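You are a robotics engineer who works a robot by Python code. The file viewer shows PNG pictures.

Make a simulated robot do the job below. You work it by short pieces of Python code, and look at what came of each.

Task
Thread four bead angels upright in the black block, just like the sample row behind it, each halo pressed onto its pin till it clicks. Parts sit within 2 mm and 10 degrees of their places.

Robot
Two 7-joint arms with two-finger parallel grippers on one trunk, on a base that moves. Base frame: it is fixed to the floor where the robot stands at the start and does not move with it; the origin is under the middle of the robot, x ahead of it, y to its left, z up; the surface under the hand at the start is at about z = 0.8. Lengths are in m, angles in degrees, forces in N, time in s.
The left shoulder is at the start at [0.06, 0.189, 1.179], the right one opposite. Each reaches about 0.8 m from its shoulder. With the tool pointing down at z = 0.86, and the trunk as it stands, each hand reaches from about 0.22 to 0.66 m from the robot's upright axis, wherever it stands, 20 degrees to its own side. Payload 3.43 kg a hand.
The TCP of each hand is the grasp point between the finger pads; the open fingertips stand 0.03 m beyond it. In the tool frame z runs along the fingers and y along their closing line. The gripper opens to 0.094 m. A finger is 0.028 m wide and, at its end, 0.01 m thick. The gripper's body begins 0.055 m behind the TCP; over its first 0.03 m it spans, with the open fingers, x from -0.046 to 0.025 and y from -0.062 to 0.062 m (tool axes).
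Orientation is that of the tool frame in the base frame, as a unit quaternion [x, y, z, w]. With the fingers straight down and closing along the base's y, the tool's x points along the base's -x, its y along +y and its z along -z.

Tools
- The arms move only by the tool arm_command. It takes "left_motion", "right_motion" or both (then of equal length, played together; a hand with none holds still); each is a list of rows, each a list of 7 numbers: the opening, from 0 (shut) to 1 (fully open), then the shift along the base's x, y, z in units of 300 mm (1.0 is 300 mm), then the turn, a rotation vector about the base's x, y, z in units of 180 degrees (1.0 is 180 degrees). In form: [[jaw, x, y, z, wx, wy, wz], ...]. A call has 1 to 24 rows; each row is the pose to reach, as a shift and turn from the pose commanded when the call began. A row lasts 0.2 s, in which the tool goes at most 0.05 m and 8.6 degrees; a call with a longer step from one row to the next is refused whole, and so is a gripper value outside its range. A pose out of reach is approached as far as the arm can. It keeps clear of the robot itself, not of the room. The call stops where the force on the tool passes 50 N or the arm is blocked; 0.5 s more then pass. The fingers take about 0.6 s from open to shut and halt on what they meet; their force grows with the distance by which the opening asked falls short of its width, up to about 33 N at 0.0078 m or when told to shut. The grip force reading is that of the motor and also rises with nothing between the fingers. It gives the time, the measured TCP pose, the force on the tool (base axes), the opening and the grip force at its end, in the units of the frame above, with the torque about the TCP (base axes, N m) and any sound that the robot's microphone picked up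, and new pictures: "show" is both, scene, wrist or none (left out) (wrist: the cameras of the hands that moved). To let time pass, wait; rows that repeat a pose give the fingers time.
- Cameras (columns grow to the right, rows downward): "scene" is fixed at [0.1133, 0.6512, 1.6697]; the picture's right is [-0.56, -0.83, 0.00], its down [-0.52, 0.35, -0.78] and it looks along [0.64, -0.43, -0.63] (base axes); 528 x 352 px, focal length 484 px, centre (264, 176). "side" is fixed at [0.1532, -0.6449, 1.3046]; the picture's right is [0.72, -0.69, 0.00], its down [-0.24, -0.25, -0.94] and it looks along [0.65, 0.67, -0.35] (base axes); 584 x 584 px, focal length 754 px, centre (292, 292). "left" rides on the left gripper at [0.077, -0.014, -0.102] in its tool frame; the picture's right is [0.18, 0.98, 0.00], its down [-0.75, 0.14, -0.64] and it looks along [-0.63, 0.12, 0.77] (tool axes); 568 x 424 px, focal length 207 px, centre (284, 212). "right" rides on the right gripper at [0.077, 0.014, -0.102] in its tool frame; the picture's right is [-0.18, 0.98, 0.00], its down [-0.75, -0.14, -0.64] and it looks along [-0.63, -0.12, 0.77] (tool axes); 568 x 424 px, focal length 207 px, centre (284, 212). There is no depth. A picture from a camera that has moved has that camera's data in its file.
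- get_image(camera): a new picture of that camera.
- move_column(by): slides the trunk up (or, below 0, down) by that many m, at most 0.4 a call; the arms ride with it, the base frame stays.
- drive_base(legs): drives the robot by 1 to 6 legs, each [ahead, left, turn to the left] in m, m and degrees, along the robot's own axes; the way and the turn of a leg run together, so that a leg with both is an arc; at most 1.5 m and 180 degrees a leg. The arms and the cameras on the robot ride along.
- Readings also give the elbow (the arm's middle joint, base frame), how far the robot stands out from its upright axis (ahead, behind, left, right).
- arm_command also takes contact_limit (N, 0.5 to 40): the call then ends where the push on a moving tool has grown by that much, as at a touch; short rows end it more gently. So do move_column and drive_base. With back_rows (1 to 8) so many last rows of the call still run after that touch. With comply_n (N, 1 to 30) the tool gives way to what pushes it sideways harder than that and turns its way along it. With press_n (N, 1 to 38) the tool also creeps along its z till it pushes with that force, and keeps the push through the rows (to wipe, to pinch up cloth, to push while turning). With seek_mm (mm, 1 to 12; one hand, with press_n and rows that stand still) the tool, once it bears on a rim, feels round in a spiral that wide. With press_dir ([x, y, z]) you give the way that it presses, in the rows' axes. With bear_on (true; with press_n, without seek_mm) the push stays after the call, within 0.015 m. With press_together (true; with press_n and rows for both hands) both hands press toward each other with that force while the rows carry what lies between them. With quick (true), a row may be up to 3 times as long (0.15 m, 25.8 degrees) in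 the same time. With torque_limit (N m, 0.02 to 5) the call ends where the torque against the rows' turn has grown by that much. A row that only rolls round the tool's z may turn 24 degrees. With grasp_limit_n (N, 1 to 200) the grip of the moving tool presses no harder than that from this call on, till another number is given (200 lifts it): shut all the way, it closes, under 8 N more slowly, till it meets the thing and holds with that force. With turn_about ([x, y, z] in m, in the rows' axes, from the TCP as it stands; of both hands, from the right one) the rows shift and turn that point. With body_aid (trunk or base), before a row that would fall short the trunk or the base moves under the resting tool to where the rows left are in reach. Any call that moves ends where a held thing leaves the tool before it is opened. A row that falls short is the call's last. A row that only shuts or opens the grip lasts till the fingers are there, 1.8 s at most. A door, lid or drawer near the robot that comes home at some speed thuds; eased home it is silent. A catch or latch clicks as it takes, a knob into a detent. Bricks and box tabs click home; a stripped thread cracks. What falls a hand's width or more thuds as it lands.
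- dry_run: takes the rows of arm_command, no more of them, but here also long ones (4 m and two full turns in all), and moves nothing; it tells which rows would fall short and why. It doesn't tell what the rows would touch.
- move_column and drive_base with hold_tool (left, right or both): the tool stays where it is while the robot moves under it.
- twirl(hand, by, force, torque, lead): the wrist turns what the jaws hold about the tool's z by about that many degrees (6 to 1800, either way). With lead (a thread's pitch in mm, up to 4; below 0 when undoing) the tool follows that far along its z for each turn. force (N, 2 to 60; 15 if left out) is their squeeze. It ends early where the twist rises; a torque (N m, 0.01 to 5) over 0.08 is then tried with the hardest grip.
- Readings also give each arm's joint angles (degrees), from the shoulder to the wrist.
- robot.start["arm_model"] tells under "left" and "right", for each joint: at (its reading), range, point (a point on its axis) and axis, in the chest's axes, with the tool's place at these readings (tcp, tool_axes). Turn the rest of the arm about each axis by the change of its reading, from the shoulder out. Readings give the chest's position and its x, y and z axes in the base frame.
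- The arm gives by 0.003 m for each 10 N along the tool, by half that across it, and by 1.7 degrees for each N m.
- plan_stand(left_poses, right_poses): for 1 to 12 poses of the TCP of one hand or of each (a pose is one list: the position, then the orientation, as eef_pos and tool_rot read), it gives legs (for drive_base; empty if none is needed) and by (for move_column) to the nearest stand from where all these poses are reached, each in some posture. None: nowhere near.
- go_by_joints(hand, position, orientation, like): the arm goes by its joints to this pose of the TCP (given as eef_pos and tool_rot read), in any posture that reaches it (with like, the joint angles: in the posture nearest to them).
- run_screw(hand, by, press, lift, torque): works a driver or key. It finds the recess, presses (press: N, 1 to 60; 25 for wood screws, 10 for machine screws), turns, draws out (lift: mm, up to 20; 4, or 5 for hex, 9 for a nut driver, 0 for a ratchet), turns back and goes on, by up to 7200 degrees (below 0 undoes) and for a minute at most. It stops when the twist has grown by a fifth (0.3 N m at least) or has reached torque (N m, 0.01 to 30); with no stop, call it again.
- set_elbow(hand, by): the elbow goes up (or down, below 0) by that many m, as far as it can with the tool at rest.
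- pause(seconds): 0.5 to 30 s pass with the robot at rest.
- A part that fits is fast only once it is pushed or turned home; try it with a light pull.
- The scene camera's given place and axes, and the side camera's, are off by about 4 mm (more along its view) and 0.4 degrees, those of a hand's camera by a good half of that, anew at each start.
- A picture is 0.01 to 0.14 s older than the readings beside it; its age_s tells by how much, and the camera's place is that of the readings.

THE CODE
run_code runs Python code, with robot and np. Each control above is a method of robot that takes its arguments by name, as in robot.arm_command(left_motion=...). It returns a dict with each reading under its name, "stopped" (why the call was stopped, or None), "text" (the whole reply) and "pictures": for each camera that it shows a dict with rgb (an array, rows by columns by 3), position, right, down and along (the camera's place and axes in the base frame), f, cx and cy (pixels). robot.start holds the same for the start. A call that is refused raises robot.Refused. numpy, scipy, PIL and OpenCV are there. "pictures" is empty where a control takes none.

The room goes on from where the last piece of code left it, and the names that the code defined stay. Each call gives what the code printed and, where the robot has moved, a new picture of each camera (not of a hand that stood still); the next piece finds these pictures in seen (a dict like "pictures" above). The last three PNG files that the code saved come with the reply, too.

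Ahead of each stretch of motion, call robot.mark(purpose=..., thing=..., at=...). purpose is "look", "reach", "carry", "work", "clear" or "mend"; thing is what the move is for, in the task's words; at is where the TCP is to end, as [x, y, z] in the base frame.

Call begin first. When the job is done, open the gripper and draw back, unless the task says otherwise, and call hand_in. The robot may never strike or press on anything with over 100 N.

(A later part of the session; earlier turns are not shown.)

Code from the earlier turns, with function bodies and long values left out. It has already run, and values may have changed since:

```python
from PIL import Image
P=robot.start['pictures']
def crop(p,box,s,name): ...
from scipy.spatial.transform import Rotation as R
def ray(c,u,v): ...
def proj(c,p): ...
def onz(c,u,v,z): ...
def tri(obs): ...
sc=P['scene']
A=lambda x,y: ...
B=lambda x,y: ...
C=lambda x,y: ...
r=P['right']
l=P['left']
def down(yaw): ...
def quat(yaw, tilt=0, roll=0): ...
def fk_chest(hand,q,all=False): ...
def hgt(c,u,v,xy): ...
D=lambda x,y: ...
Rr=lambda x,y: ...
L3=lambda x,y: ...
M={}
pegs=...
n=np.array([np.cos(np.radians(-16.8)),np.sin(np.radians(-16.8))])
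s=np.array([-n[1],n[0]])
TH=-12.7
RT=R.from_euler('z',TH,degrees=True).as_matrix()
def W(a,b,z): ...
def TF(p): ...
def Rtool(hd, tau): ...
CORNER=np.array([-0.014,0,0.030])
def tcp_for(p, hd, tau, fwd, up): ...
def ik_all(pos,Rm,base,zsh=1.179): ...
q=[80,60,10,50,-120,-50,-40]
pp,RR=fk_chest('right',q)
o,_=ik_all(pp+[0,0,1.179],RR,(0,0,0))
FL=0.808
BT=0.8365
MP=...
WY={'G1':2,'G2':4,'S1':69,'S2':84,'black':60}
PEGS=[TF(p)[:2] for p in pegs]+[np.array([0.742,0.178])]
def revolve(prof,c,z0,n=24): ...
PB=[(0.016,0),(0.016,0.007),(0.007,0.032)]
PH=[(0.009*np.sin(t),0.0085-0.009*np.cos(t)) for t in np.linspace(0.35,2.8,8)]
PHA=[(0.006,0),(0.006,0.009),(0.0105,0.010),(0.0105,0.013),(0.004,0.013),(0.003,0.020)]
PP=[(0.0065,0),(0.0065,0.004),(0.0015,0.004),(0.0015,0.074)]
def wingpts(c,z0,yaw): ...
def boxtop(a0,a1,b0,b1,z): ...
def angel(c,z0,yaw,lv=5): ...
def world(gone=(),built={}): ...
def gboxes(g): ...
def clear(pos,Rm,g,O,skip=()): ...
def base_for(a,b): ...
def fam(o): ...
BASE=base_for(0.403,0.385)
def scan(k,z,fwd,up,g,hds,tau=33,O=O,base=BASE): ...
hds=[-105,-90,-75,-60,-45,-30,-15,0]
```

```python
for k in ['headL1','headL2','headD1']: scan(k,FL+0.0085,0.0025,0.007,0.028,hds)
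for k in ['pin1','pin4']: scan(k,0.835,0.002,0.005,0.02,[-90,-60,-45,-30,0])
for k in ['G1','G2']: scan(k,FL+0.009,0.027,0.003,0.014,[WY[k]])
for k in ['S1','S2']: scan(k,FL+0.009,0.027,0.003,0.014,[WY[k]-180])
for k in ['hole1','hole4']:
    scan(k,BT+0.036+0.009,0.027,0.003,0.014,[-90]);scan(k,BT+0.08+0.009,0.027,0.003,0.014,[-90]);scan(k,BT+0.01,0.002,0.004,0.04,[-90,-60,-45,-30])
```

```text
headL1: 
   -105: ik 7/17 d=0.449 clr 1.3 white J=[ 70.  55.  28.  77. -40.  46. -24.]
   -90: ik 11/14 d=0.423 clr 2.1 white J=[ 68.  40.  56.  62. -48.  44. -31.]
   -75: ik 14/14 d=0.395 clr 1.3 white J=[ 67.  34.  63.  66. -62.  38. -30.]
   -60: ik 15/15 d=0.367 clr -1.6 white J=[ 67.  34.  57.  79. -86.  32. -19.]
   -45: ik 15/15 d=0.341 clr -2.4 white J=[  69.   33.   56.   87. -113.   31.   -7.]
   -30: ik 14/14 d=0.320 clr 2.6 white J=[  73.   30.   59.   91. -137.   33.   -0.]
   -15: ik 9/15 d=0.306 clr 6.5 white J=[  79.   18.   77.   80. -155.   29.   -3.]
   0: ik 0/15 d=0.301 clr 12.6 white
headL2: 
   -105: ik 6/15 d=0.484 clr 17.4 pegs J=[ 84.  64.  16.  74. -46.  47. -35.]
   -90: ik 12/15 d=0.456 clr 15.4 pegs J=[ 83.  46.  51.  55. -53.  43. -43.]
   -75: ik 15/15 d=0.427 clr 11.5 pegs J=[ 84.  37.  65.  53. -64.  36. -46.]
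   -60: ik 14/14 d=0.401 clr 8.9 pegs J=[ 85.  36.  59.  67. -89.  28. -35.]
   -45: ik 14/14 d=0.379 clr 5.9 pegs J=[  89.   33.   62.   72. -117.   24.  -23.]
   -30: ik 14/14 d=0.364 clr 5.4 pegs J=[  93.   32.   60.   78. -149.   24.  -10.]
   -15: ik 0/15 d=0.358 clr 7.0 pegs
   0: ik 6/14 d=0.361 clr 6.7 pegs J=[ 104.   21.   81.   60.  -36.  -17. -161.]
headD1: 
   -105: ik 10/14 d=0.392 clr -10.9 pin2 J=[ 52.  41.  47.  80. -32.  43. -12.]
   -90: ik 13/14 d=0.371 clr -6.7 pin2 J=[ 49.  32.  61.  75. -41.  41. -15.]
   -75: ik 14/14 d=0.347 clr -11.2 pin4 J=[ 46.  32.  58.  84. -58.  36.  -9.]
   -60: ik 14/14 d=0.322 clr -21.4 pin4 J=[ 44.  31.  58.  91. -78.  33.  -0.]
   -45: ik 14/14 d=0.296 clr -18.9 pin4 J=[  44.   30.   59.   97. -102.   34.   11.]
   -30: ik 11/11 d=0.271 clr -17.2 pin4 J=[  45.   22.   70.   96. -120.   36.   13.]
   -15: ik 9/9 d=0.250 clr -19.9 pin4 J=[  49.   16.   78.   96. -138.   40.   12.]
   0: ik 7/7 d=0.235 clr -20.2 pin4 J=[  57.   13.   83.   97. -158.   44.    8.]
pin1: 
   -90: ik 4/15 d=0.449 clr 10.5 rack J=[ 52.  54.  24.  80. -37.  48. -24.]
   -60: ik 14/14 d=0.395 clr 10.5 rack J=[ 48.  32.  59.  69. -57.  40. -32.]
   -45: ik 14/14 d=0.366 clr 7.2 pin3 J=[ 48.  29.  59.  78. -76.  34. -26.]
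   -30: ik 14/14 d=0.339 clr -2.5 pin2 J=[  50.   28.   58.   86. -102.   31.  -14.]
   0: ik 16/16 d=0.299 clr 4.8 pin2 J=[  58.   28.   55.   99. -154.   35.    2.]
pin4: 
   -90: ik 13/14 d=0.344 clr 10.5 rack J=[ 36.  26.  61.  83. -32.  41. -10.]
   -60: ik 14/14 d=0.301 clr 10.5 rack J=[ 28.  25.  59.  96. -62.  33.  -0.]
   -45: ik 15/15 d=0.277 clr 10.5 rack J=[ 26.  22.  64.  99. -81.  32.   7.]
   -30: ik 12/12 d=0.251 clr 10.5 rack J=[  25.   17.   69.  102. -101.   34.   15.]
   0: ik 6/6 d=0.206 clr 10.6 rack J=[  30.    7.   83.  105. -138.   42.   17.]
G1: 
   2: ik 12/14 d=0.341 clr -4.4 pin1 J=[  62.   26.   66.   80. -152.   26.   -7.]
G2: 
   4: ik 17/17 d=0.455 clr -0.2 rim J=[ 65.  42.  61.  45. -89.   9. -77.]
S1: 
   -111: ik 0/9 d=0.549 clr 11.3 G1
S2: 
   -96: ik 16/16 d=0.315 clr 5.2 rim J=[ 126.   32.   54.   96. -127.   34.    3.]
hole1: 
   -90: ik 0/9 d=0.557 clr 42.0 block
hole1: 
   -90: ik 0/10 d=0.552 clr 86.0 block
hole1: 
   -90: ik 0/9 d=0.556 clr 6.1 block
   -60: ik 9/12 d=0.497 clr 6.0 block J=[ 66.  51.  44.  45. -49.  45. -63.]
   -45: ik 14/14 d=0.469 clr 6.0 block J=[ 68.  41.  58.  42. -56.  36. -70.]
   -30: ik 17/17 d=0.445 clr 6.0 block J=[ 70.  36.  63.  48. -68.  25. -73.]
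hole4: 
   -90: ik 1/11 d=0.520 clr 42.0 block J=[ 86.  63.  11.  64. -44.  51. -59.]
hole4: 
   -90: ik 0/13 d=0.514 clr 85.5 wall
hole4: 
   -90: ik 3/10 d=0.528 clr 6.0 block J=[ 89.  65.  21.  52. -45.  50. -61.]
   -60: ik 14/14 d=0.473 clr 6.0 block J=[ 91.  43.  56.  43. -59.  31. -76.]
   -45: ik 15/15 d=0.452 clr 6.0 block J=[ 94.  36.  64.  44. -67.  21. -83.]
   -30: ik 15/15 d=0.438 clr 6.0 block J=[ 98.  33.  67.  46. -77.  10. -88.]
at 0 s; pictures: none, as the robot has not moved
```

```python
def scan(k,z,fwd,up,g,hds,tau=33,O=None,base=BASE,zsh=1.179):
    line=k+' tau %d zsh %.2f: '%(tau,zsh)
    for hd in hds:
        pos,Rm=tcp_for(W(*MP[k],z),hd,tau,fwd,up);o,d=ik_all(pos,Rm,base,zsh);o2=fam(o);c,w=clear(pos,Rm,g,O,(k,)) if O else (0,'')
        o3=o[(o[:,4]<0)] if len(o) else o
        line+=('\n' if len(hds)>1 else '')+'   %d: ik %d/%d d=%.3f clr %.1f %s'%(hd,len(o2),len(o)//2,d,c*1000,w)+(' J=%s'%np.round(o2[len(o2)//2]) if len(o2) else '')+(' minJ6 %.0f'%o3[:,5].min() if len(o3) else '')
    print(line)
for b in (0.385,0.42):
  base=base_for(0.406,b);print('--- b',b,np.array(base[:2])@n)
  for zsh in (1.18,1.25):
    for tau in (12,20):
        for k in ['G1','G2']: scan(k,FL+0.009,0.025,0.003,0.014,[WY[k]],tau,base=base,zsh=zsh)
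        for k in ['S1','S2']: scan(k,FL+0.009,0.025,0.003,0.014,[WY[k]-180],tau,base=base,zsh=zsh)
        for k in ['hole1','hole4']:
            for z in (0.036,0.08): scan(k,BT+z+0.009,0.025,0.003,0.014,[-90],tau,base=base,zsh=zsh)
```

```text
--- b 0.385 0.18773444180187912
G1 tau 12 zsh 1.18:    2: ik 16/16 d=0.399 clr 0.0  J=[  67.   32.   58.   69.  -19.   11. -144.] minJ6 4
G2 tau 12 zsh 1.18:    4: ik 11/11 d=0.521 clr 0.0  J=[  68.   56.   47.   30.   -5.   36. -162.] minJ6 26
S1 tau 12 zsh 1.18:    -111: ik 8/13 d=0.487 clr 0.0  J=[ 70.  51.  40.  53. -14.  44. -43.] minJ6 38
S2 tau 12 zsh 1.18:    -96: ik 0/14 d=0.349 clr 0.0  minJ6 8
hole1 tau 12 zsh 1.18:    -90: ik 2/11 d=0.526 clr 0.0  J=[ 73.  63.   7.  64. -15.  50. -67.] minJ6 50
hole1 tau 12 zsh 1.18:    -90: ik 0/11 d=0.522 clr 0.0  minJ6 54
hole4 tau 12 zsh 1.18:    -90: ik 5/11 d=0.520 clr 0.0  J=[ 95.  54.  27.  51. -16.  47. -89.] minJ6 43
hole4 tau 12 zsh 1.18:    -90: ik 3/12 d=0.516 clr 0.0  J=[ 95.  52.  18.  60. -16.  49. -89.] minJ6 47
G1 tau 20 zsh 1.18:    2: ik 14/14 d=0.373 clr 0.0  J=[  65.   29.   59.   76. -115.    7.  -47.] minJ6 6
G2 tau 20 zsh 1.18:    4: ik 13/13 d=0.493 clr 0.0  J=[  67.   48.   55.   35.  -13.   23. -154.] minJ6 12
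S1 tau 20 zsh 1.18:    -111: ik 2/12 d=0.508 clr 0.0  J=[ 67.  66.  11.  68. -20.  49. -35.] minJ6 49
S2 tau 20 zsh 1.18:    -96: ik 0/14 d=0.332 clr 0.0  minJ6 15
hole1 tau 20 zsh 1.18:    -90: ik 0/10 d=0.535 clr 0.0  minJ6 56
hole1 tau 20 zsh 1.18:    -90: ik 0/10 d=0.531 clr 0.0  minJ6 60
hole4 tau 20 zsh 1.18:    -90: ik 6/13 d=0.516 clr 0.0  J=[ 92.  59.  15.  62. -28.  45. -76.] minJ6 44
hole4 tau 20 zsh 1.18:    -90: ik 4/13 d=0.512 clr 0.0  J=[ 92.  60.  -1.  75. -28.  47. -77.] minJ6 47
G1 tau 12 zsh 1.25:    2: ik 15/15 d=0.428 clr 0.0  J=[  67.   43.   64.   53.  -23.    9. -140.] minJ6 4
G2 tau 12 zsh 1.25:    4: ik 9/9 d=0.543 clr 0.0  J=[  68.   72.   37.   27.   -5.   32. -162.] minJ6 25
S1 tau 12 zsh 1.25:    -111: ik 11/13 d=0.511 clr 0.0  J=[ 70.  63.  40.  42. -14.  42. -42.] minJ6 34
S2 tau 12 zsh 1.25:    -96: ik 0/14 d=0.382 clr 0.0  minJ6 8
hole1 tau 12 zsh 1.25:    -90: ik 4/10 d=0.540 clr 0.0  J=[ 73.  69.  18.  49. -16.  48. -66.] minJ6 46
hole1 tau 12 zsh 1.25:    -90: ik 3/10 d=0.530 clr 0.0  J=[ 73.  62.  18.  54. -15.  50. -67.] minJ6 48
hole4 tau 12 zsh 1.25:    -90: ik 7/10 d=0.534 clr 0.0  J=[ 95.  63.  32.  39. -17.  45. -88.] minJ6 40
hole4 tau 12 zsh 1.25:    -90: ik 7/12 d=0.524 clr 0.0  J=[ 95.  58.  26.  50. -17.  45. -88.] minJ6 41
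G1 tau 20 zsh 1.25:    2: ik 13/14 d=0.405 clr 0.0  J=[  65.   41.   66.   60. -128.    8.  -34.] minJ6 6
G2 tau 20 zsh 1.25:    4: ik 11/11 d=0.517 clr 0.0  J=[  67.   64.   47.   31.  -16.   19. -151.] minJ6 10
S1 tau 20 zsh 1.25:    -111: ik 3/10 d=0.532 clr 0.0  J=[ 67.  74.  21.  51. -20.  49. -35.] minJ6 47
S2 tau 20 zsh 1.25:    -96: ik 0/14 d=0.367 clr 0.0  minJ6 15
hole1 tau 20 zsh 1.25:    -90: ik 0/9 d=0.549 clr 0.0  minJ6 53
hole1 tau 20 zsh 1.25:    -90: ik 0/10 d=0.539 clr 0.0  minJ6 54
hole4 tau 20 zsh 1.25:    -90: ik 8/12 d=0.531 clr 0.0  J=[ 92.  66.  24.  48. -29.  44. -74.] minJ6 40
hole4 tau 20 zsh 1.25:    -90: ik 7/12 d=0.521 clr 0.0  J=[ 92.  59.  24.  53. -28.  45. -76.] minJ6 42
--- b 0.42 0.18523203125023513
G1 tau 12 zsh 1.18:    2: ik 15/15 d=0.390 clr 0.0  J=[  72.   31.   57.   72.  -17.    9. -151.] minJ6 3
G2 tau 12 zsh 1.18:    4: ik 11/11 d=0.512 clr 0.0  J=[  72.   53.   49.   32.   -4.   34. -167.] minJ6 24
S1 tau 12 zsh 1.18:    -111: ik 9/13 d=0.479 clr 0.0  J=[ 75.  47.  46.  51. -15.  43. -46.] minJ6 36
S2 tau 12 zsh 1.18:    -96: ik 0/14 d=0.376 clr 0.0  minJ6 8
hole1 tau 12 zsh 1.18:    -90: ik 3/11 d=0.519 clr 0.0  J=[ 77.  57.  18.  59. -16.  49. -70.] minJ6 47
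hole1 tau 12 zsh 1.18:    -90: ik 1/11 d=0.515 clr 0.0  J=[ 77.  58.   4.  70. -15.  51. -71.] minJ6 51
hole4 tau 12 zsh 1.18:    -90: ik 4/11 d=0.527 clr 0.0  J=[ 99.  58.  18.  55. -16.  46. -92.] minJ6 44
hole4 tau 12 zsh 1.18:    -90: ik 2/11 d=0.523 clr 0.0  J=[ 99.  58.   7.  65. -16.  48. -93.] minJ6 48
G1 tau 20 zsh 1.18:    2: ik 11/14 d=0.363 clr 0.0  J=[  71.   22.   70.   69. -108.    5.  -59.] minJ6 5
G2 tau 20 zsh 1.18:    4: ik 13/13 d=0.483 clr 0.0  J=[  71.   46.   56.   38.  -11.   21. -160.] minJ6 9
S1 tau 20 zsh 1.18:    -111: ik 4/12 d=0.499 clr 0.0  J=[ 71.  59.  25.  62. -22.  48. -38.] minJ6 46
S2 tau 20 zsh 1.18:    -96: ik 0/15 d=0.356 clr 0.0  minJ6 14
hole1 tau 20 zsh 1.18:    -90: ik 0/10 d=0.526 clr 0.0  minJ6 53
hole1 tau 20 zsh 1.18:    -90: ik 0/12 d=0.522 clr 0.0  minJ6 55
hole4 tau 20 zsh 1.18:    -90: ik 5/11 d=0.521 clr 0.0  J=[ 96.  55.  28.  49. -27.  48. -82.] minJ6 44
hole4 tau 20 zsh 1.18:    -90: ik 3/11 d=0.517 clr 0.0  J=[ 96.  52.  21.  58. -26.  50. -83.] minJ6 48
G1 tau 12 zsh 1.25:    2: ik 14/15 d=0.419 clr 0.0  J=[  72.   42.   64.   56.  -22.    7. -146.] minJ6 3
G2 tau 12 zsh 1.25:    4: ik 12/12 d=0.534 clr 0.0  J=[  72.   70.   36.   35.   -4.   28. -166.] minJ6 20
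S1 tau 12 zsh 1.25:    -111: ik 12/13 d=0.503 clr 0.0  J=[ 75.  62.  41.  45. -16.  40. -45.] minJ6 32
S2 tau 12 zsh 1.25:    -96: ik 0/14 d=0.406 clr 0.0  minJ6 8
hole1 tau 12 zsh 1.25:    -90: ik 5/10 d=0.533 clr 0.0  J=[ 77.  65.  26.  45. -16.  47. -69.] minJ6 43
hole1 tau 12 zsh 1.25:    -90: ik 4/11 d=0.523 clr 0.0  J=[ 77.  61.  17.  58. -16.  47. -69.] minJ6 45
hole4 tau 12 zsh 1.25:    -90: ik 6/10 d=0.540 clr 0.0  J=[ 99.  67.  25.  42. -17.  44. -92.] minJ6 41
hole4 tau 12 zsh 1.25:    -90: ik 5/11 d=0.531 clr 0.0  J=[ 99.  59.  26.  47. -16.  46. -92.] minJ6 43
G1 tau 20 zsh 1.25:    2: ik 9/14 d=0.395 clr 0.0  J=[  71.   35.   77.   52. -128.    6.  -40.] minJ6 5
G2 tau 20 zsh 1.25:    4: ik 13/13 d=0.508 clr 0.0  J=[  71.   62.   45.   39.  -15.   15. -156.] minJ6 6
S1 tau 20 zsh 1.25:    -111: ik 7/12 d=0.523 clr 0.0  J=[ 71.  72.  24.  52. -23.  46. -37.] minJ6 43
S2 tau 20 zsh 1.25:    -96: ik 0/14 d=0.389 clr 0.0  minJ6 14
hole1 tau 20 zsh 1.25:    -90: ik 2/9 d=0.541 clr 0.0  J=[ 73.  73.  10.  55. -26.  50. -59.] minJ6 50
hole1 tau 20 zsh 1.25:    -90: ik 1/10 d=0.531 clr 0.0  J=[ 73.  66.  10.  60. -25.  51. -60.] minJ6 51
hole4 tau 20 zsh 1.25:    -90: ik 7/10 d=0.536 clr 0.0  J=[ 96.  64.  32.  37. -28.  46. -80.] minJ6 41
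hole4 tau 20 zsh 1.25:    -90: ik 6/11 d=0.526 clr 0.0  J=[ 96.  59.  27.  48. -28.  46. -80.] minJ6 42
at 0 s; pictures: none, as the robot has not moved
```

```python
for p,y in [([-0.9,0.7,1.0],140),([-1.2,0.6,1.0],160),([-0.6,1.1,1.0],120)]:
    o=robot.plan_stand(left_poses=[p+quat(y,0)]);print(p,o['legs'],o['by'])
print([m for m in dir(robot) if not m.startswith('_')])
```

```text
[-0.9, 0.7, 1.0] [[-0.525, 0.225, 0.0], [0.0, 0.0, 15.0]] 0.0
[-1.2, 0.6, 1.0] [[-0.6, 0.375, 0.0], [0.0, 0.0, 60.0]] 0.0
[-0.6, 1.1, 1.0] [[-0.45, 0.525, 0.0]] 0.0
['Refused', 'start']
at 0 s; pictures: scene, side
```

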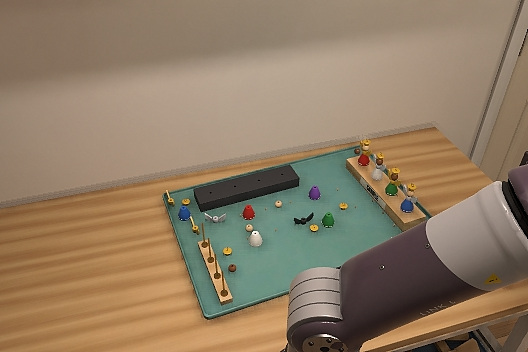

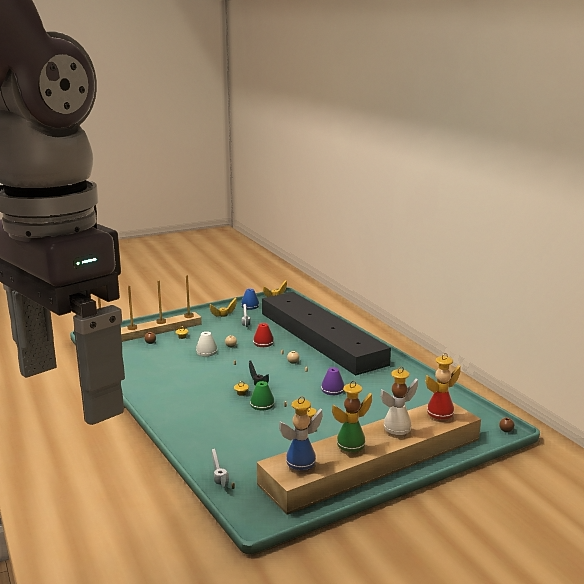

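```python
LOG=[]
def show(o,keys=('stopped','clock','right_eef_pos','right_tool_rot','right_contact_force','right_finger_gap','right_finger_force','right_joint angles','robot x, y, heading','chest position')):
    print({k:o.get(k) for k in keys})
robot.mark(purpose='reach',thing='pins in the rack',at=[0.36,0.68,1.115])
o=robot.move_column(by=0.06);show(o)
o=robot.drive_base(legs=[[0,0,73.2],[0.354,-0.11,0]]);print(o['text']);last=o
```

```text
{'stopped': None, 'clock': 1.3, 'right_eef_pos': [0.3865, -0.1468, 1.1142], 'right_tool_rot': [0.001, 1.0, -0.001, -0.002], 'right_contact_force': [0.7, 0.3, -0.6], 'right_finger_gap': 0.0938, 'right_finger_force': 0.1, 'right_joint angles': [-7.2, 11.2, 18.1, 114.0, -0.1, 36.8, 7.2], 'robot x, y, heading': [0.0024, -0.0014, 0.2], 'chest position': [0.0012, 0.0015, 1.2395]}
clock: 7.0
left_eef_pos: [-0.1352, 0.7282, 1.1622]
left_tool_rot: [-0.587, 0.81, -0.001, 0.0]
left_contact_force: [-0.2, -1.1, -0.2]
left_moment: [-0.01, 0.02, -0.01]
left_finger_gap: 0.0943
left_finger_force: 0.0
left_joint angles: [50.3, 18.7, 0.6, 114.0, 0.0, 46.7, -50.3]
left_elbow: [-0.0162, 0.5424, 1.5274]
right_eef_pos: [0.4763, 0.6304, 1.1162]
right_tool_rot: [-0.586, 0.81, -0.001, 0.001]
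right_contact_force: [0.6, -0.2, 1.0]
right_moment: [0.01, 0.01, -0.02]
right_finger_gap: 0.0938
right_finger_force: 0.1
right_joint angles: [-7.2, 10.9, 18.1, 114.3, -0.1, 36.7, 7.3]
right_elbow: [0.4409, 0.4428, 1.5165]
trunk travel left (down, up): [-0.811, 0.179]
robot x, y, heading: [0.2154, 0.3126, 72.0]
stands out: [0.429, 0.265, 0.527, 0.264]
chest position: [0.2162, 0.3113, 1.2392]
chest axes: [[0.3108, 0.9505, 0.0011], [-0.9505, 0.3108, -0.0016], [-0.0018, -0.0005, 1.0]]
at 7 s; pictures: scene, right, left, side
```

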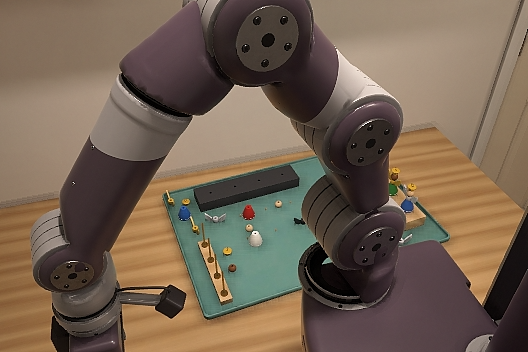

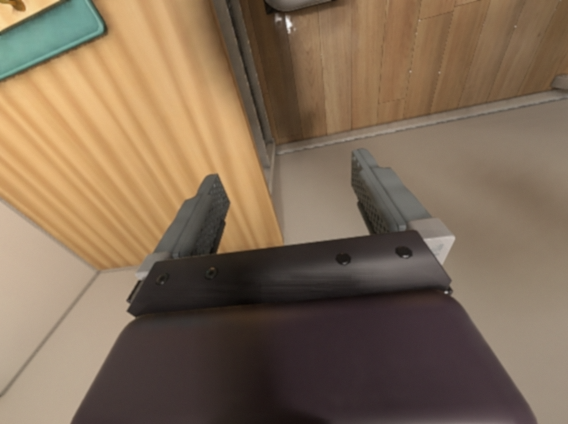

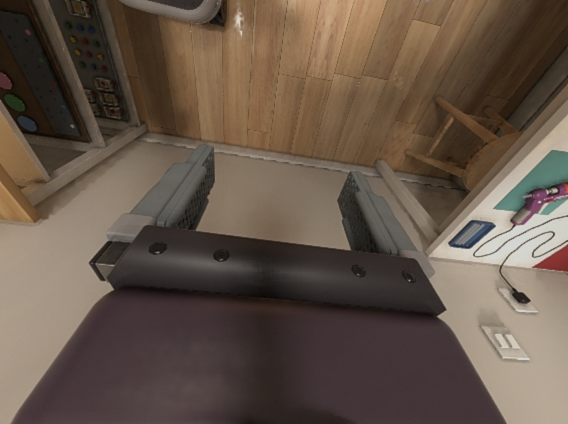

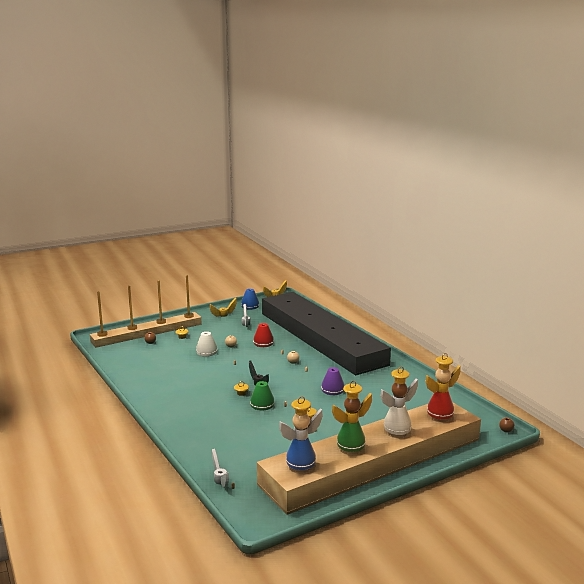

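```python
c=seen['right'];crop(c,(190,0,340,200),6,'a.png');crop(seen['left'],(0,0,260,200),5,'b.png');crop(seen['scene'],(20,230,220,352),6,'c.png')
S1pics=dict(seen)
print(c['position'],c['position'][:2]@n)
for nn in (0.92,0.96,0.99,1.02):
    p=(n*nn+s*0.42).tolist()+[1.0];o=robot.plan_stand(right_poses=[p+quat(-17,20)]);print(nn,o['legs'],o['by'])
print(np.array([0.2154,0.3126])@n,np.array([0.2154,0.3126])@s)
```

```text
[0.4389 0.5628 1.2177] 0.2575004321464757
0.92 [] 0.0
0.96 None None
0.99 None None
1.02 None None
0.11585528004356546 0.3615155239903634
at 7 s; pictures: scene, side, a.png, b.png, c.png
```

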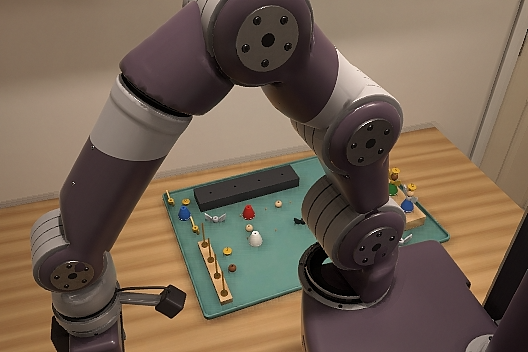

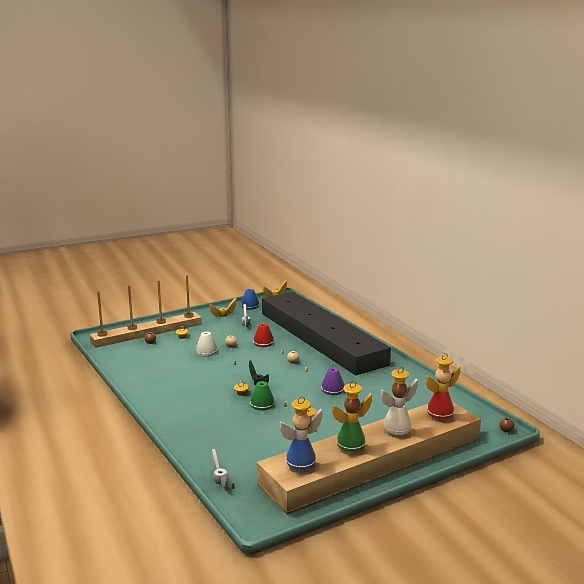

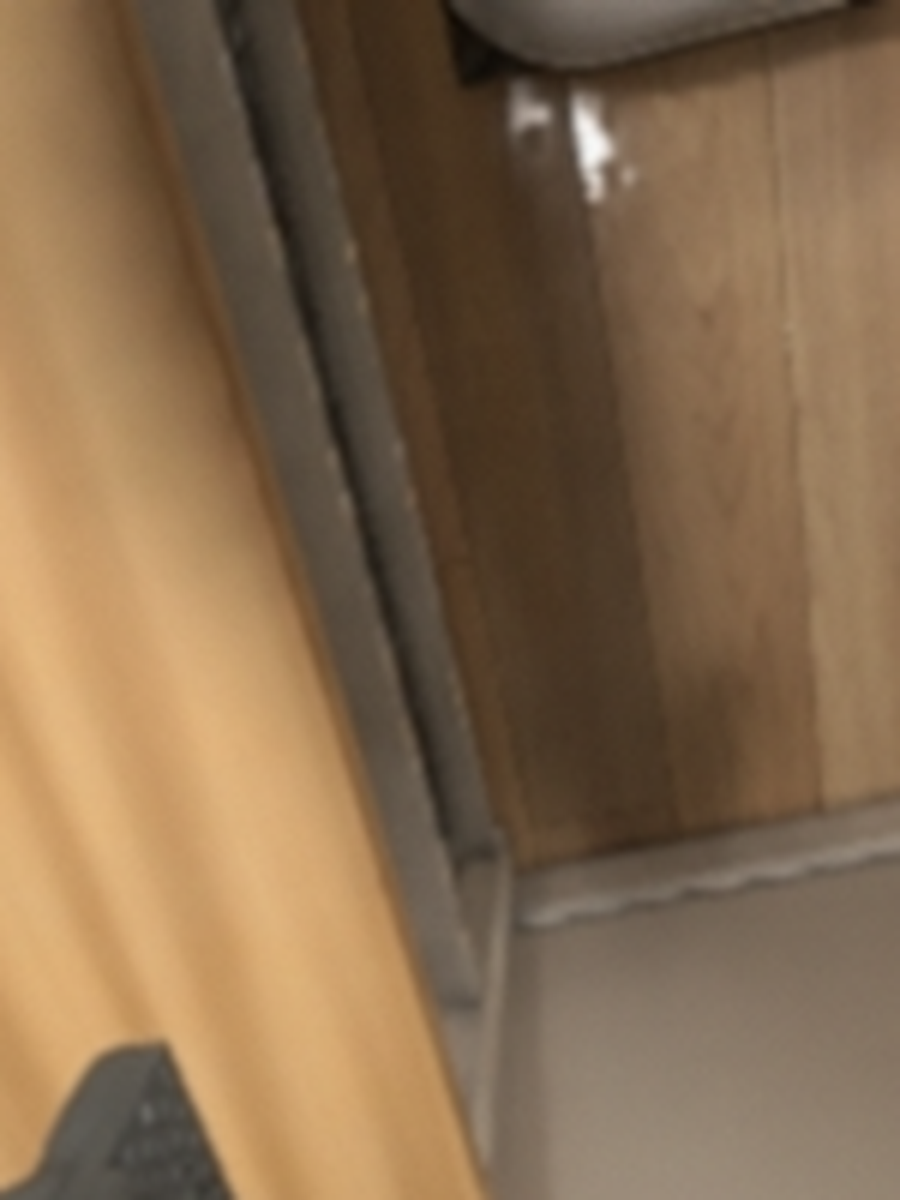

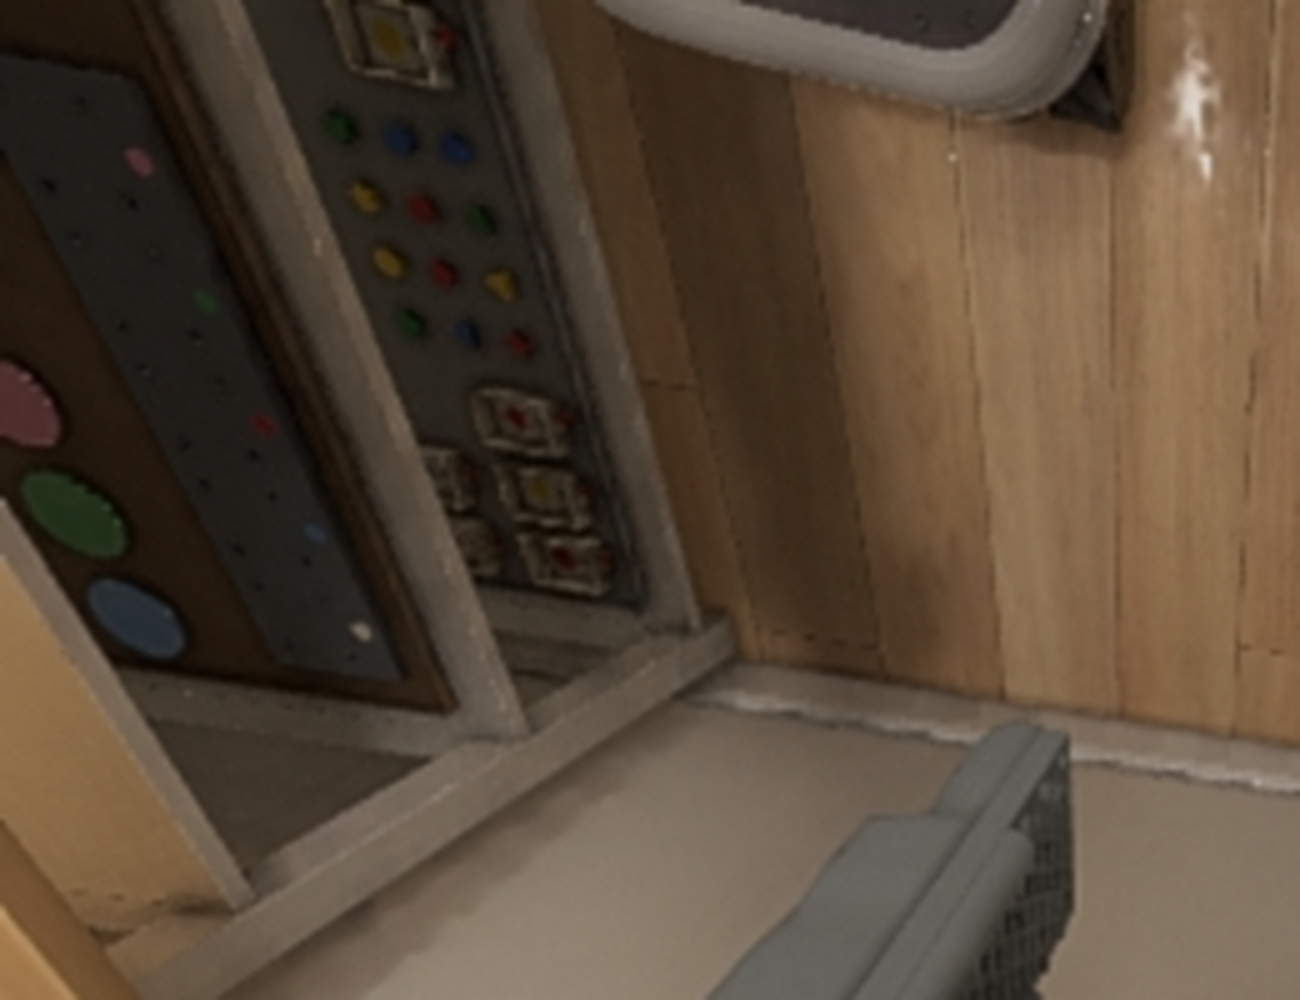

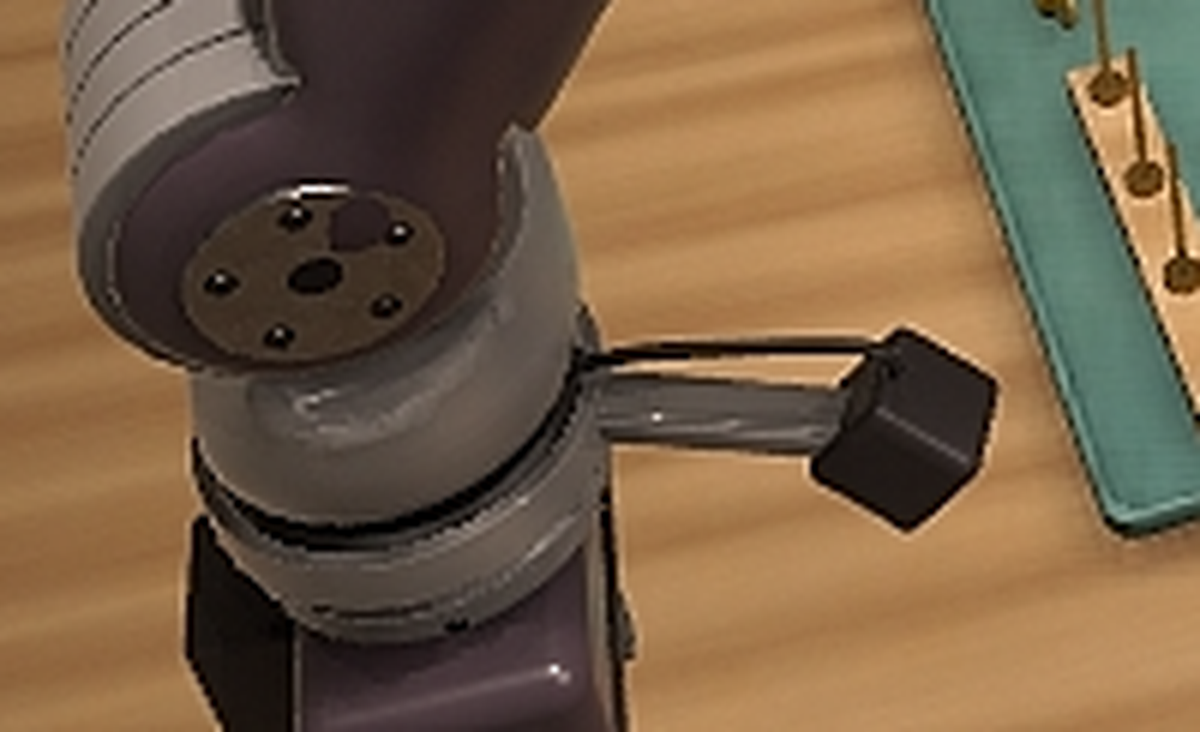

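```python
cr=seen['right'];cl=seen['left']
def plane(c,p,q):
    nn=np.cross(ray(c,*p),ray(c,*q));nn/=np.linalg.norm(nn);return nn,nn@c['position']
def line(pl1,pl2):
    out=[]
    for ss in (0.1,0.35,0.6,1.0):
        X=np.linalg.solve(np.array([pl1[0],pl2[0],[s[0],s[1],0]]),[pl1[1],pl2[1],ss]);out.append((ss,round(X[:2]@n,3),round(X[2],3)))
    return [tuple(float(x) for x in o) for o in out]
RZ=lambda x,y:(190+x/6,y/6);LZ=lambda x,y:(x/5,y/5)
print('low shelf',line(plane(cr,RZ(295,0),RZ(495,830)),plane(cl,LZ(528,0),LZ(700,625))))
print('mid shelf',line(plane(cr,RZ(216,0),RZ(478,1000)),plane(cl,LZ(240,0),LZ(528,733))))
print('base edge',[ (z,round(onz(cr,*RZ(448,5),z)[:2]@n,3)) for z in (0.03,0.15,0.3)])
print('table edge',[round(onz(cr,*RZ(x,y),0.8)[:2]@n,3) for x,y in ((120,50),(470,1190))])
```

```text
low shelf [(0.1, 0.402, 0.082), (0.35, 0.404, 0.079), (0.6, 0.407, 0.075), (1.0, 0.41, 0.069)]
mid shelf [(0.1, 0.398, 0.363), (0.35, 0.403, 0.36), (0.6, 0.408, 0.357), (1.0, 0.416, 0.353)]
base edge [(0.03, np.float64(0.312)), (0.15, np.float64(0.306)), (0.3, np.float64(0.299))]
table edge [np.float64(0.356), np.float64(0.36)]
at 7 s; pictures: none, as the robot has not moved
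```

```python
robot.mark(purpose='reach',thing='pins in the rack',at=[0.541,0.609,1.116])
o=robot.drive_base(legs=[[0,-0.068,0.6]]);print(o['text']);last=o
```

```text
clock: 10.9
left_eef_pos: [-0.0778, 0.7084, 1.1603]
left_tool_rot: [-0.59, 0.807, -0.001, -0.001]
left_contact_force: [-0.3, 0.1, -0.6]
left_moment: [-0.03, 0.02, -0.03]
left_finger_gap: 0.0943
left_finger_force: 0.0
left_joint angles: [50.2, 18.9, 0.6, 113.9, 0.0, 46.7, -50.1]
left_elbow: [0.0407, 0.5216, 1.5291]
right_eef_pos: [0.534, 0.6154, 1.1145]
right_tool_rot: [-0.59, 0.807, -0.001, -0.001]
right_contact_force: [0.4, 0.0, 0.3]
right_moment: [-0.02, 0.0, -0.03]
right_finger_gap: 0.0938
right_finger_force: 0.0
right_joint angles: [-7.2, 11.1, 18.1, 114.1, -0.1, 36.8, 7.2]
right_elbow: [0.5009, 0.4281, 1.5187]
trunk travel left (down, up): [-0.811, 0.179]
robot x, y, heading: [0.2759, 0.2923, 72.2]
stands out: [0.433, 0.264, 0.526, 0.261]
chest position: [0.2768, 0.2938, 1.2392]
chest axes: [[0.3036, 0.9528, -0.001], [-0.9528, 0.3036, -0.0008], [-0.0005, 0.0012, 1.0]]
stops so far: 1
stopped in leg 1: the robot was blocked (the scanner: something stands in the base's way); the commanded pose is now the measured one
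at 11 s; pictures: scene, right, left, side
```

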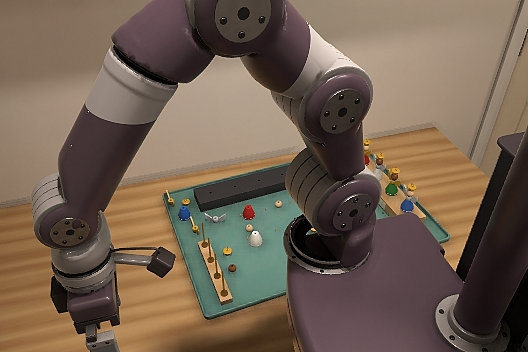

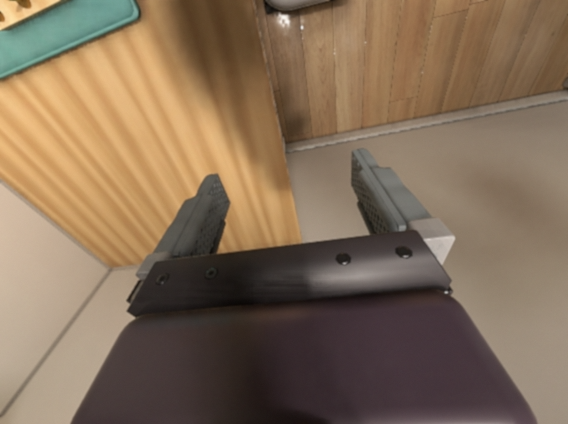

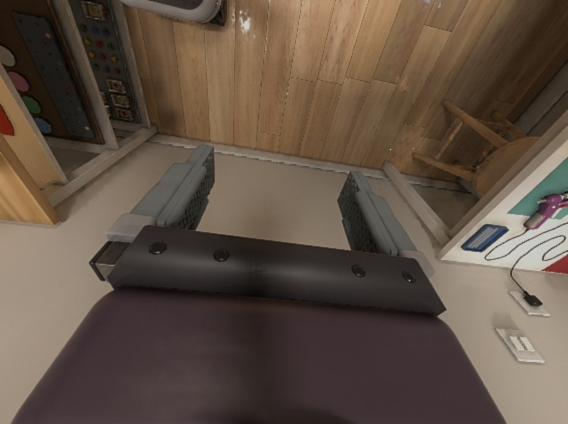

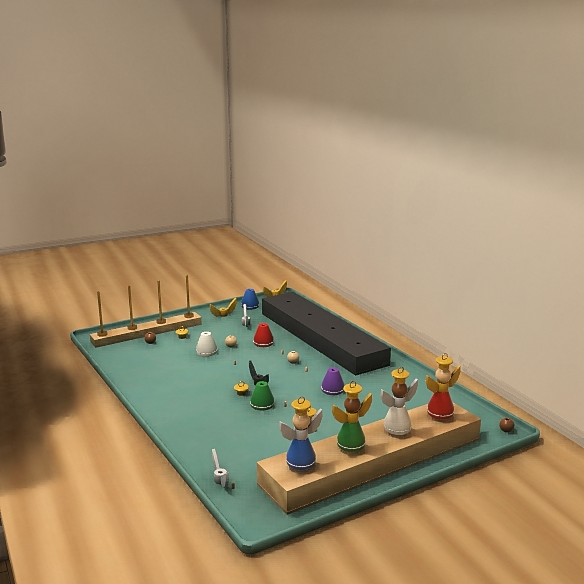

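```python
BASE=(0.2764,0.2930,72.3);ZSH=1.2393
GMAX=0.0938
def pose_of(v):
    # v = [a,b,z (fingers' lowest edge, tray axes), heading, lean, gap]
    Rm=Rtool(v[3],v[4]);return W(*v[:3])-Rm@CORNER,Rm
def read_pose(o): return np.array(o['right_eef_pos']),R.from_quat(o['right_tool_rot']).as_matrix()
def vec_of(pos,Rm,gap):
    y=RT.T@Rm[:,1];hd=np.degrees(np.arctan2(y[0],-y[1]));z=RT.T@Rm[:,2]
    f=np.array([np.cos(np.radians(hd)),np.sin(np.radians(hd)),0]);tau=np.degrees(np.arctan2(z@f,-z[2]))
    return np.array([*TF(pos+Rm@CORNER),hd,tau,gap])
p0,R0=read_pose(last);V=vec_of(p0,R0,GMAX);print(V,np.round(pose_of(V)[1]-R0,3))
CMD=list(pose_of(V))   # my estimate of the commanded pose
RES=[];HIST=[]
def plan(wps,smooth=1,v0=None):
    # wps: list of (vector, metres per row)
    v0=V if v0 is None else v0
    P_=[np.array(v0,float)]+[np.array(w[0],float) for w in wps];T=[0]
    for a,b,w in zip(P_[:-1],P_[1:],wps):
        pa,Ra=pose_of(a);pb,Rb=pose_of(b)
        T.append(T[-1]+max(np.linalg.norm(pb-pa)/w[1],np.degrees(R.from_matrix(Rb@Ra.T).magnitude())/7.8,w[2] if len(w)>2 else 0.3))
    N=int(np.ceil(T[-1]-1e-6));t=np.linspace(0,T[-1],N+1);P_=np.array(P_)
    X=np.stack([np.interp(t,T,P_[:,i]) for i in range(6)],1)
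    for _ in range(smooth):
        Y=np.vstack([X[:1],X[:1],X,X[-1:],X[-1:]]);X=0.25*Y[:-2]+0.5*Y[1:-1]+0.25*Y[2:]
    return X[1:]
def rows_of(X):
    out=[]
    for v in X:
        p,Rm=pose_of(v);out.append([float(np.clip(v[5]/GMAX,0,1)),*((p-CMD[0])/0.3).tolist(),*(R.from_matrix(Rm@CMD[1].T).as_rotvec()/np.pi).tolist()])
    return out
def check(X,O,skip=(),held=None,pr=True):
    worst=(1,None,0)
    Xs=np.vstack([V,X]);Xs=np.stack([np.interp(np.linspace(0,len(Xs)-1,3*len(Xs)),np.arange(len(Xs)),Xs[:,i]) for i in range(6)],1)
    for i,v in enumerate(Xs):
        p,Rm=pose_of(v);c,w=clear(p,Rm,max(v[5],0.003),O,skip)
        if c<worst[0]:worst=(c,w,i/3)
    if pr: print('rows',len(X),'clearance %.1f mm %s row %.1f'%(worst[0]*1000,worst[1],worst[2]))
    return worst
def dry(X):
    o=robot.dry_run(right_motion=rows_of(X[:24]));print('dry:',o['text']);return o
def run(X,show_='both',**kw):
    global V,last
    X=np.array(X,float)
    while len(X):
        part,X=X[:24],X[24:]
        o=robot.arm_command(right_motion=rows_of(part),show=show_ if not len(X) else 'none',**kw);last=o
        p,Rm=read_pose(o)
        if o['stopped'] or 'short' in o['text']:
            print(o['text'])
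        if o['stopped']:
            V=vec_of(p,Rm,part[-1][5]);CMD[:]=[p,Rm];return o
        V=part[-1].copy();CMD[:]=pose_of(V)
        e=np.r_[TF(p-CMD[0])*1000,np.degrees(RT.T@R.from_matrix(Rm@CMD[1].T).as_rotvec())];RES.append(e)
    print('t %.1f'%o['clock'],'V',np.round(V,4),'res',np.round(e,2),'F',o['right_contact_force'],'gap',o['right_finger_gap'],o['right_finger_force'],'J',o['right_joint angles'],'chest z',o['chest position'][2])
    for ln in o['text'].split('\n'):
        if 'sound' in ln or 'heard' in ln or 'click' in ln: print(ln)
    if o['pictures']: HIST.append(dict(V=V.copy(),pics=o['pictures'],pose=(p,Rm),gap=o['right_finger_gap']))
    return o
def fdir(hd): return np.array([np.cos(np.radians(hd)),np.sin(np.radians(hd))])
def at(ab,z,hd,tau,gap,fwd=0.0): return np.array([*(np.asarray(ab)[:2]-fdir(hd)*fwd),z,hd,tau,gap])
def mark(pu,th,v): robot.mark(purpose=pu,thing=th,at=np.round(pose_of(v)[0],4).tolist())
O=world()
h1=at(MP['pin4'],0.93,-50,33,0.03,0.02)
X=plan([(h1,0.04)]);check(X,O);dry(X)
```

```text
[ 3.86857956e-01  7.31604691e-01  1.08446098e+00 -9.49586769e+01
  1.60188609e-01  9.38000000e-02] [[ 0. -0. -0.]
 [-0.  0.  0.]
 [ 0.  0. -0.]]
rows 10 clearance 43.4 mm pin4 row 10.7
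dry: every row is in reach
at 11 s; pictures: scene, side
```

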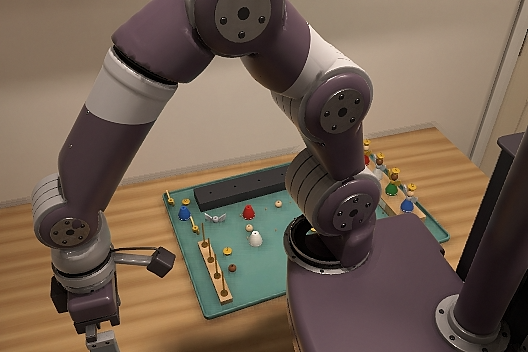

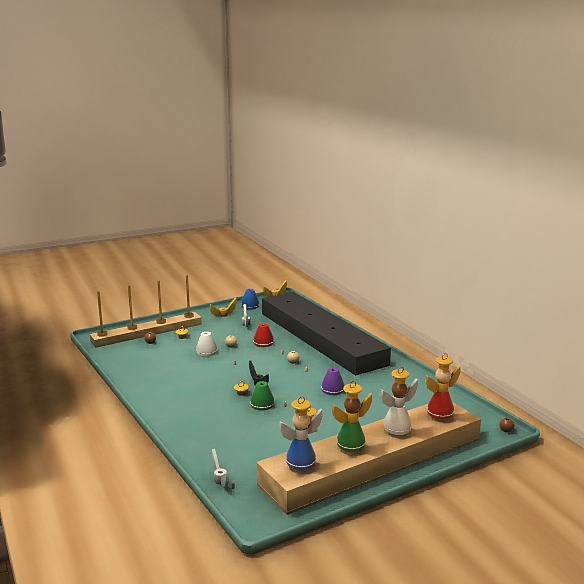

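```python
mark('reach','pin',h1);o=run(X)
crop(o['pictures']['right'],(0,0,568,300),3,'a.png')
```

```text
t 14.2 V [ 5.911e-01  5.213e-01  9.300e-01 -5.000e+01  3.300e+01  3.000e-02] res [ 2.82 -1.51  2.21  0.07 -0.07  0.02] F [0.2, -0.4, 0.0] gap 0.0304 0.1 J [23.6, 21.8, 48.3, 110.9, -70.1, 32.6, 1.9] chest z 1.2389
at 14 s; pictures: scene, right, side, a.png
```

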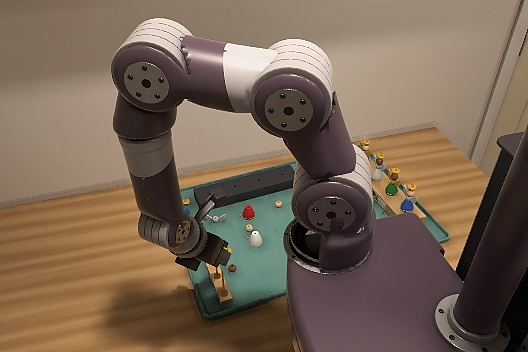

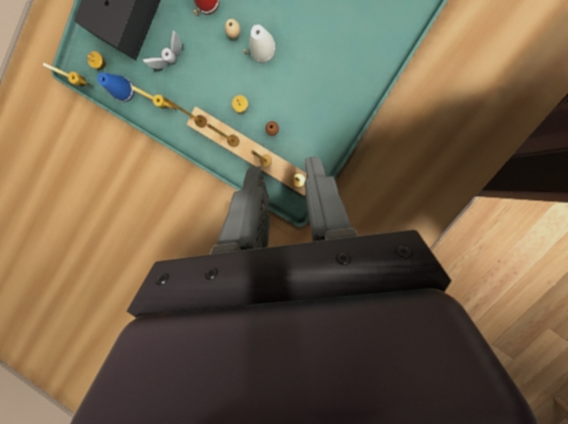

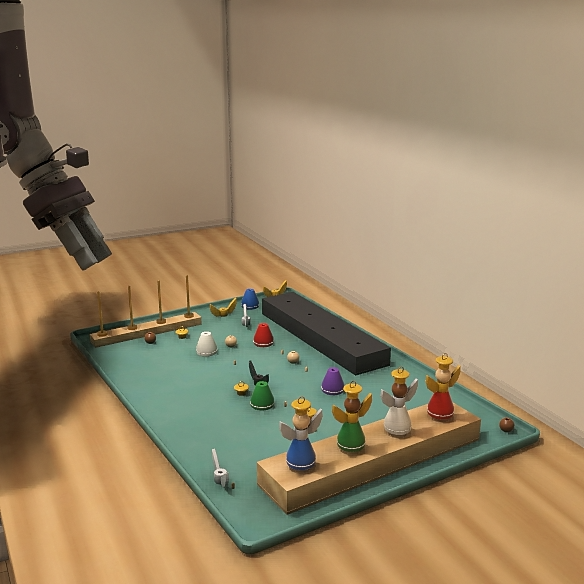

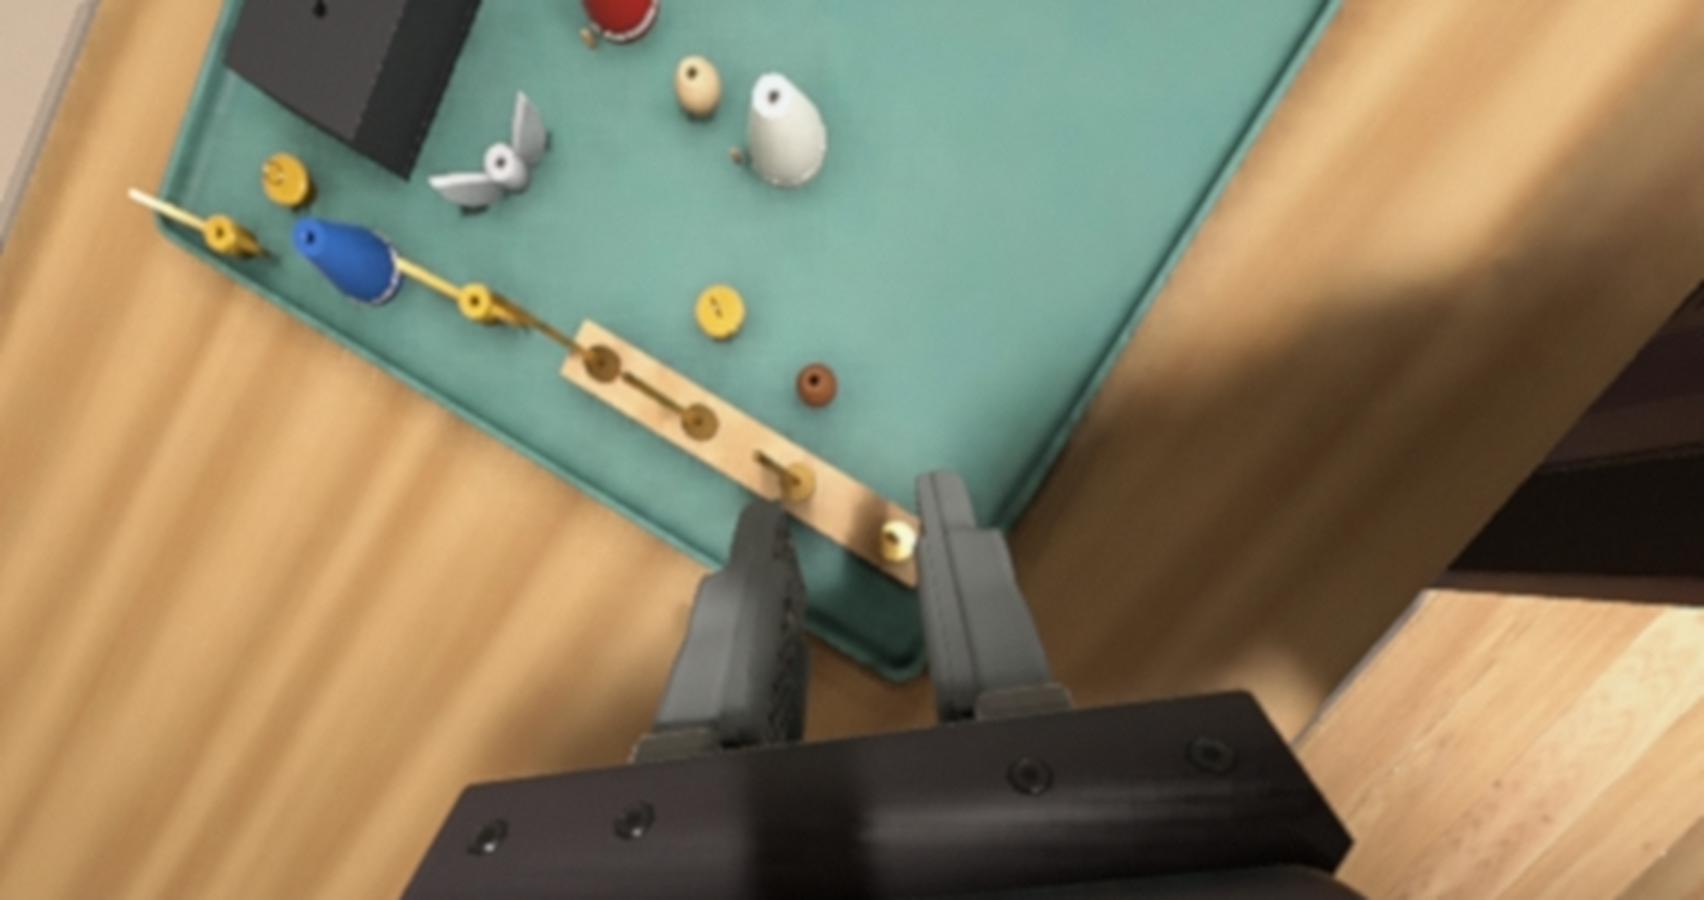

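```python
import cv2
from scipy.optimize import least_squares
from scipy.ndimage import map_coordinates, gaussian_filter
c=HIST[-1]['pics']['right'];p,Rm=HIST[-1]['pose']
def camR(c): return np.stack([c['right'],c['down'],c['along']],1)
def orth(Mx):
    u,_,vt=np.linalg.svd(Mx);return u@vt
print('cam in tool',(c['position']-p)@Rm,np.round(Rm.T@camR(c),4))
for cc,o_ in ((P['right'],robot.start),):
    p_,R_=read_pose(o_);print((cc['position']-p_)@R_,np.round(R_.T@camR(cc),4))
def overlay(c,box,sc_,pts_=(),lines=(),name='a.png',gain=1.0):
    im=np.clip(c['rgb'][box[1]:box[3],box[0]:box[2]]*float(gain),0,255).astype(np.uint8);im=cv2.resize(im,None,fx=sc_,fy=sc_,interpolation=cv2.INTER_CUBIC)
    f=lambda uv:tuple(int(round(x*16)) for x in ((np.asarray(uv)-box[:2])*sc_-0.5))
    for uv in pts_: cv2.circle(im,f(uv),40,(255,0,255),-1,cv2.LINE_AA,4)
    for L_ in lines:
        for a_,b_ in zip(L_[:-1],L_[1:]): cv2.line(im,f(a_),f(b_),(255,0,255),1,cv2.LINE_AA,4)
    if name: Image.fromarray(im).save(name)
    return im
def fingerlines(g):
    L_=[]
    for sg in(1,-1):
        y0,y1=sg*g/2,sg*(g/2+0.010)
        L_.append(np.array([[0.014,y0,-0.05],[0.014,y0,0.03],[0.014,y1,0.03],[0.014,y1,0.0]]));L_.append(np.array([[0.014,y0,0.03],[-0.014,y0,0.03],[-0.014,y0,-0.03]]))
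    return L_
overlay(c,(220,140,360,255),10,lines=[proj(c,L_@Rm.T+p) for L_ in fingerlines(0.0304)],name='a.png',gain=1.5)
pp=[proj(c,M[k]) for k in ['hole1','pin1fl','pin2fl','pin3fl','pin1top','pin2top','white','blue','headL1','headD1','halo1','wingG1','wingS1','G2']]
overlay(c,(30,0,320,200),5,pts_=pp,name='b.png')
```

```text
cam in tool [ 0.07403615  0.01296712 -0.10278236] [[-0.1853 -0.753  -0.6314]
 [ 0.9827 -0.1438 -0.1168]
 [-0.0029 -0.642   0.7666]]
[ 0.07813529  0.01604396 -0.10144396] [[-1.815e-01 -7.544e-01 -6.308e-01]
 [ 9.834e-01 -1.395e-01 -1.161e-01]
 [-4.000e-04 -6.414e-01  7.672e-01]]
at 14 s; pictures: a.png, b.png
```

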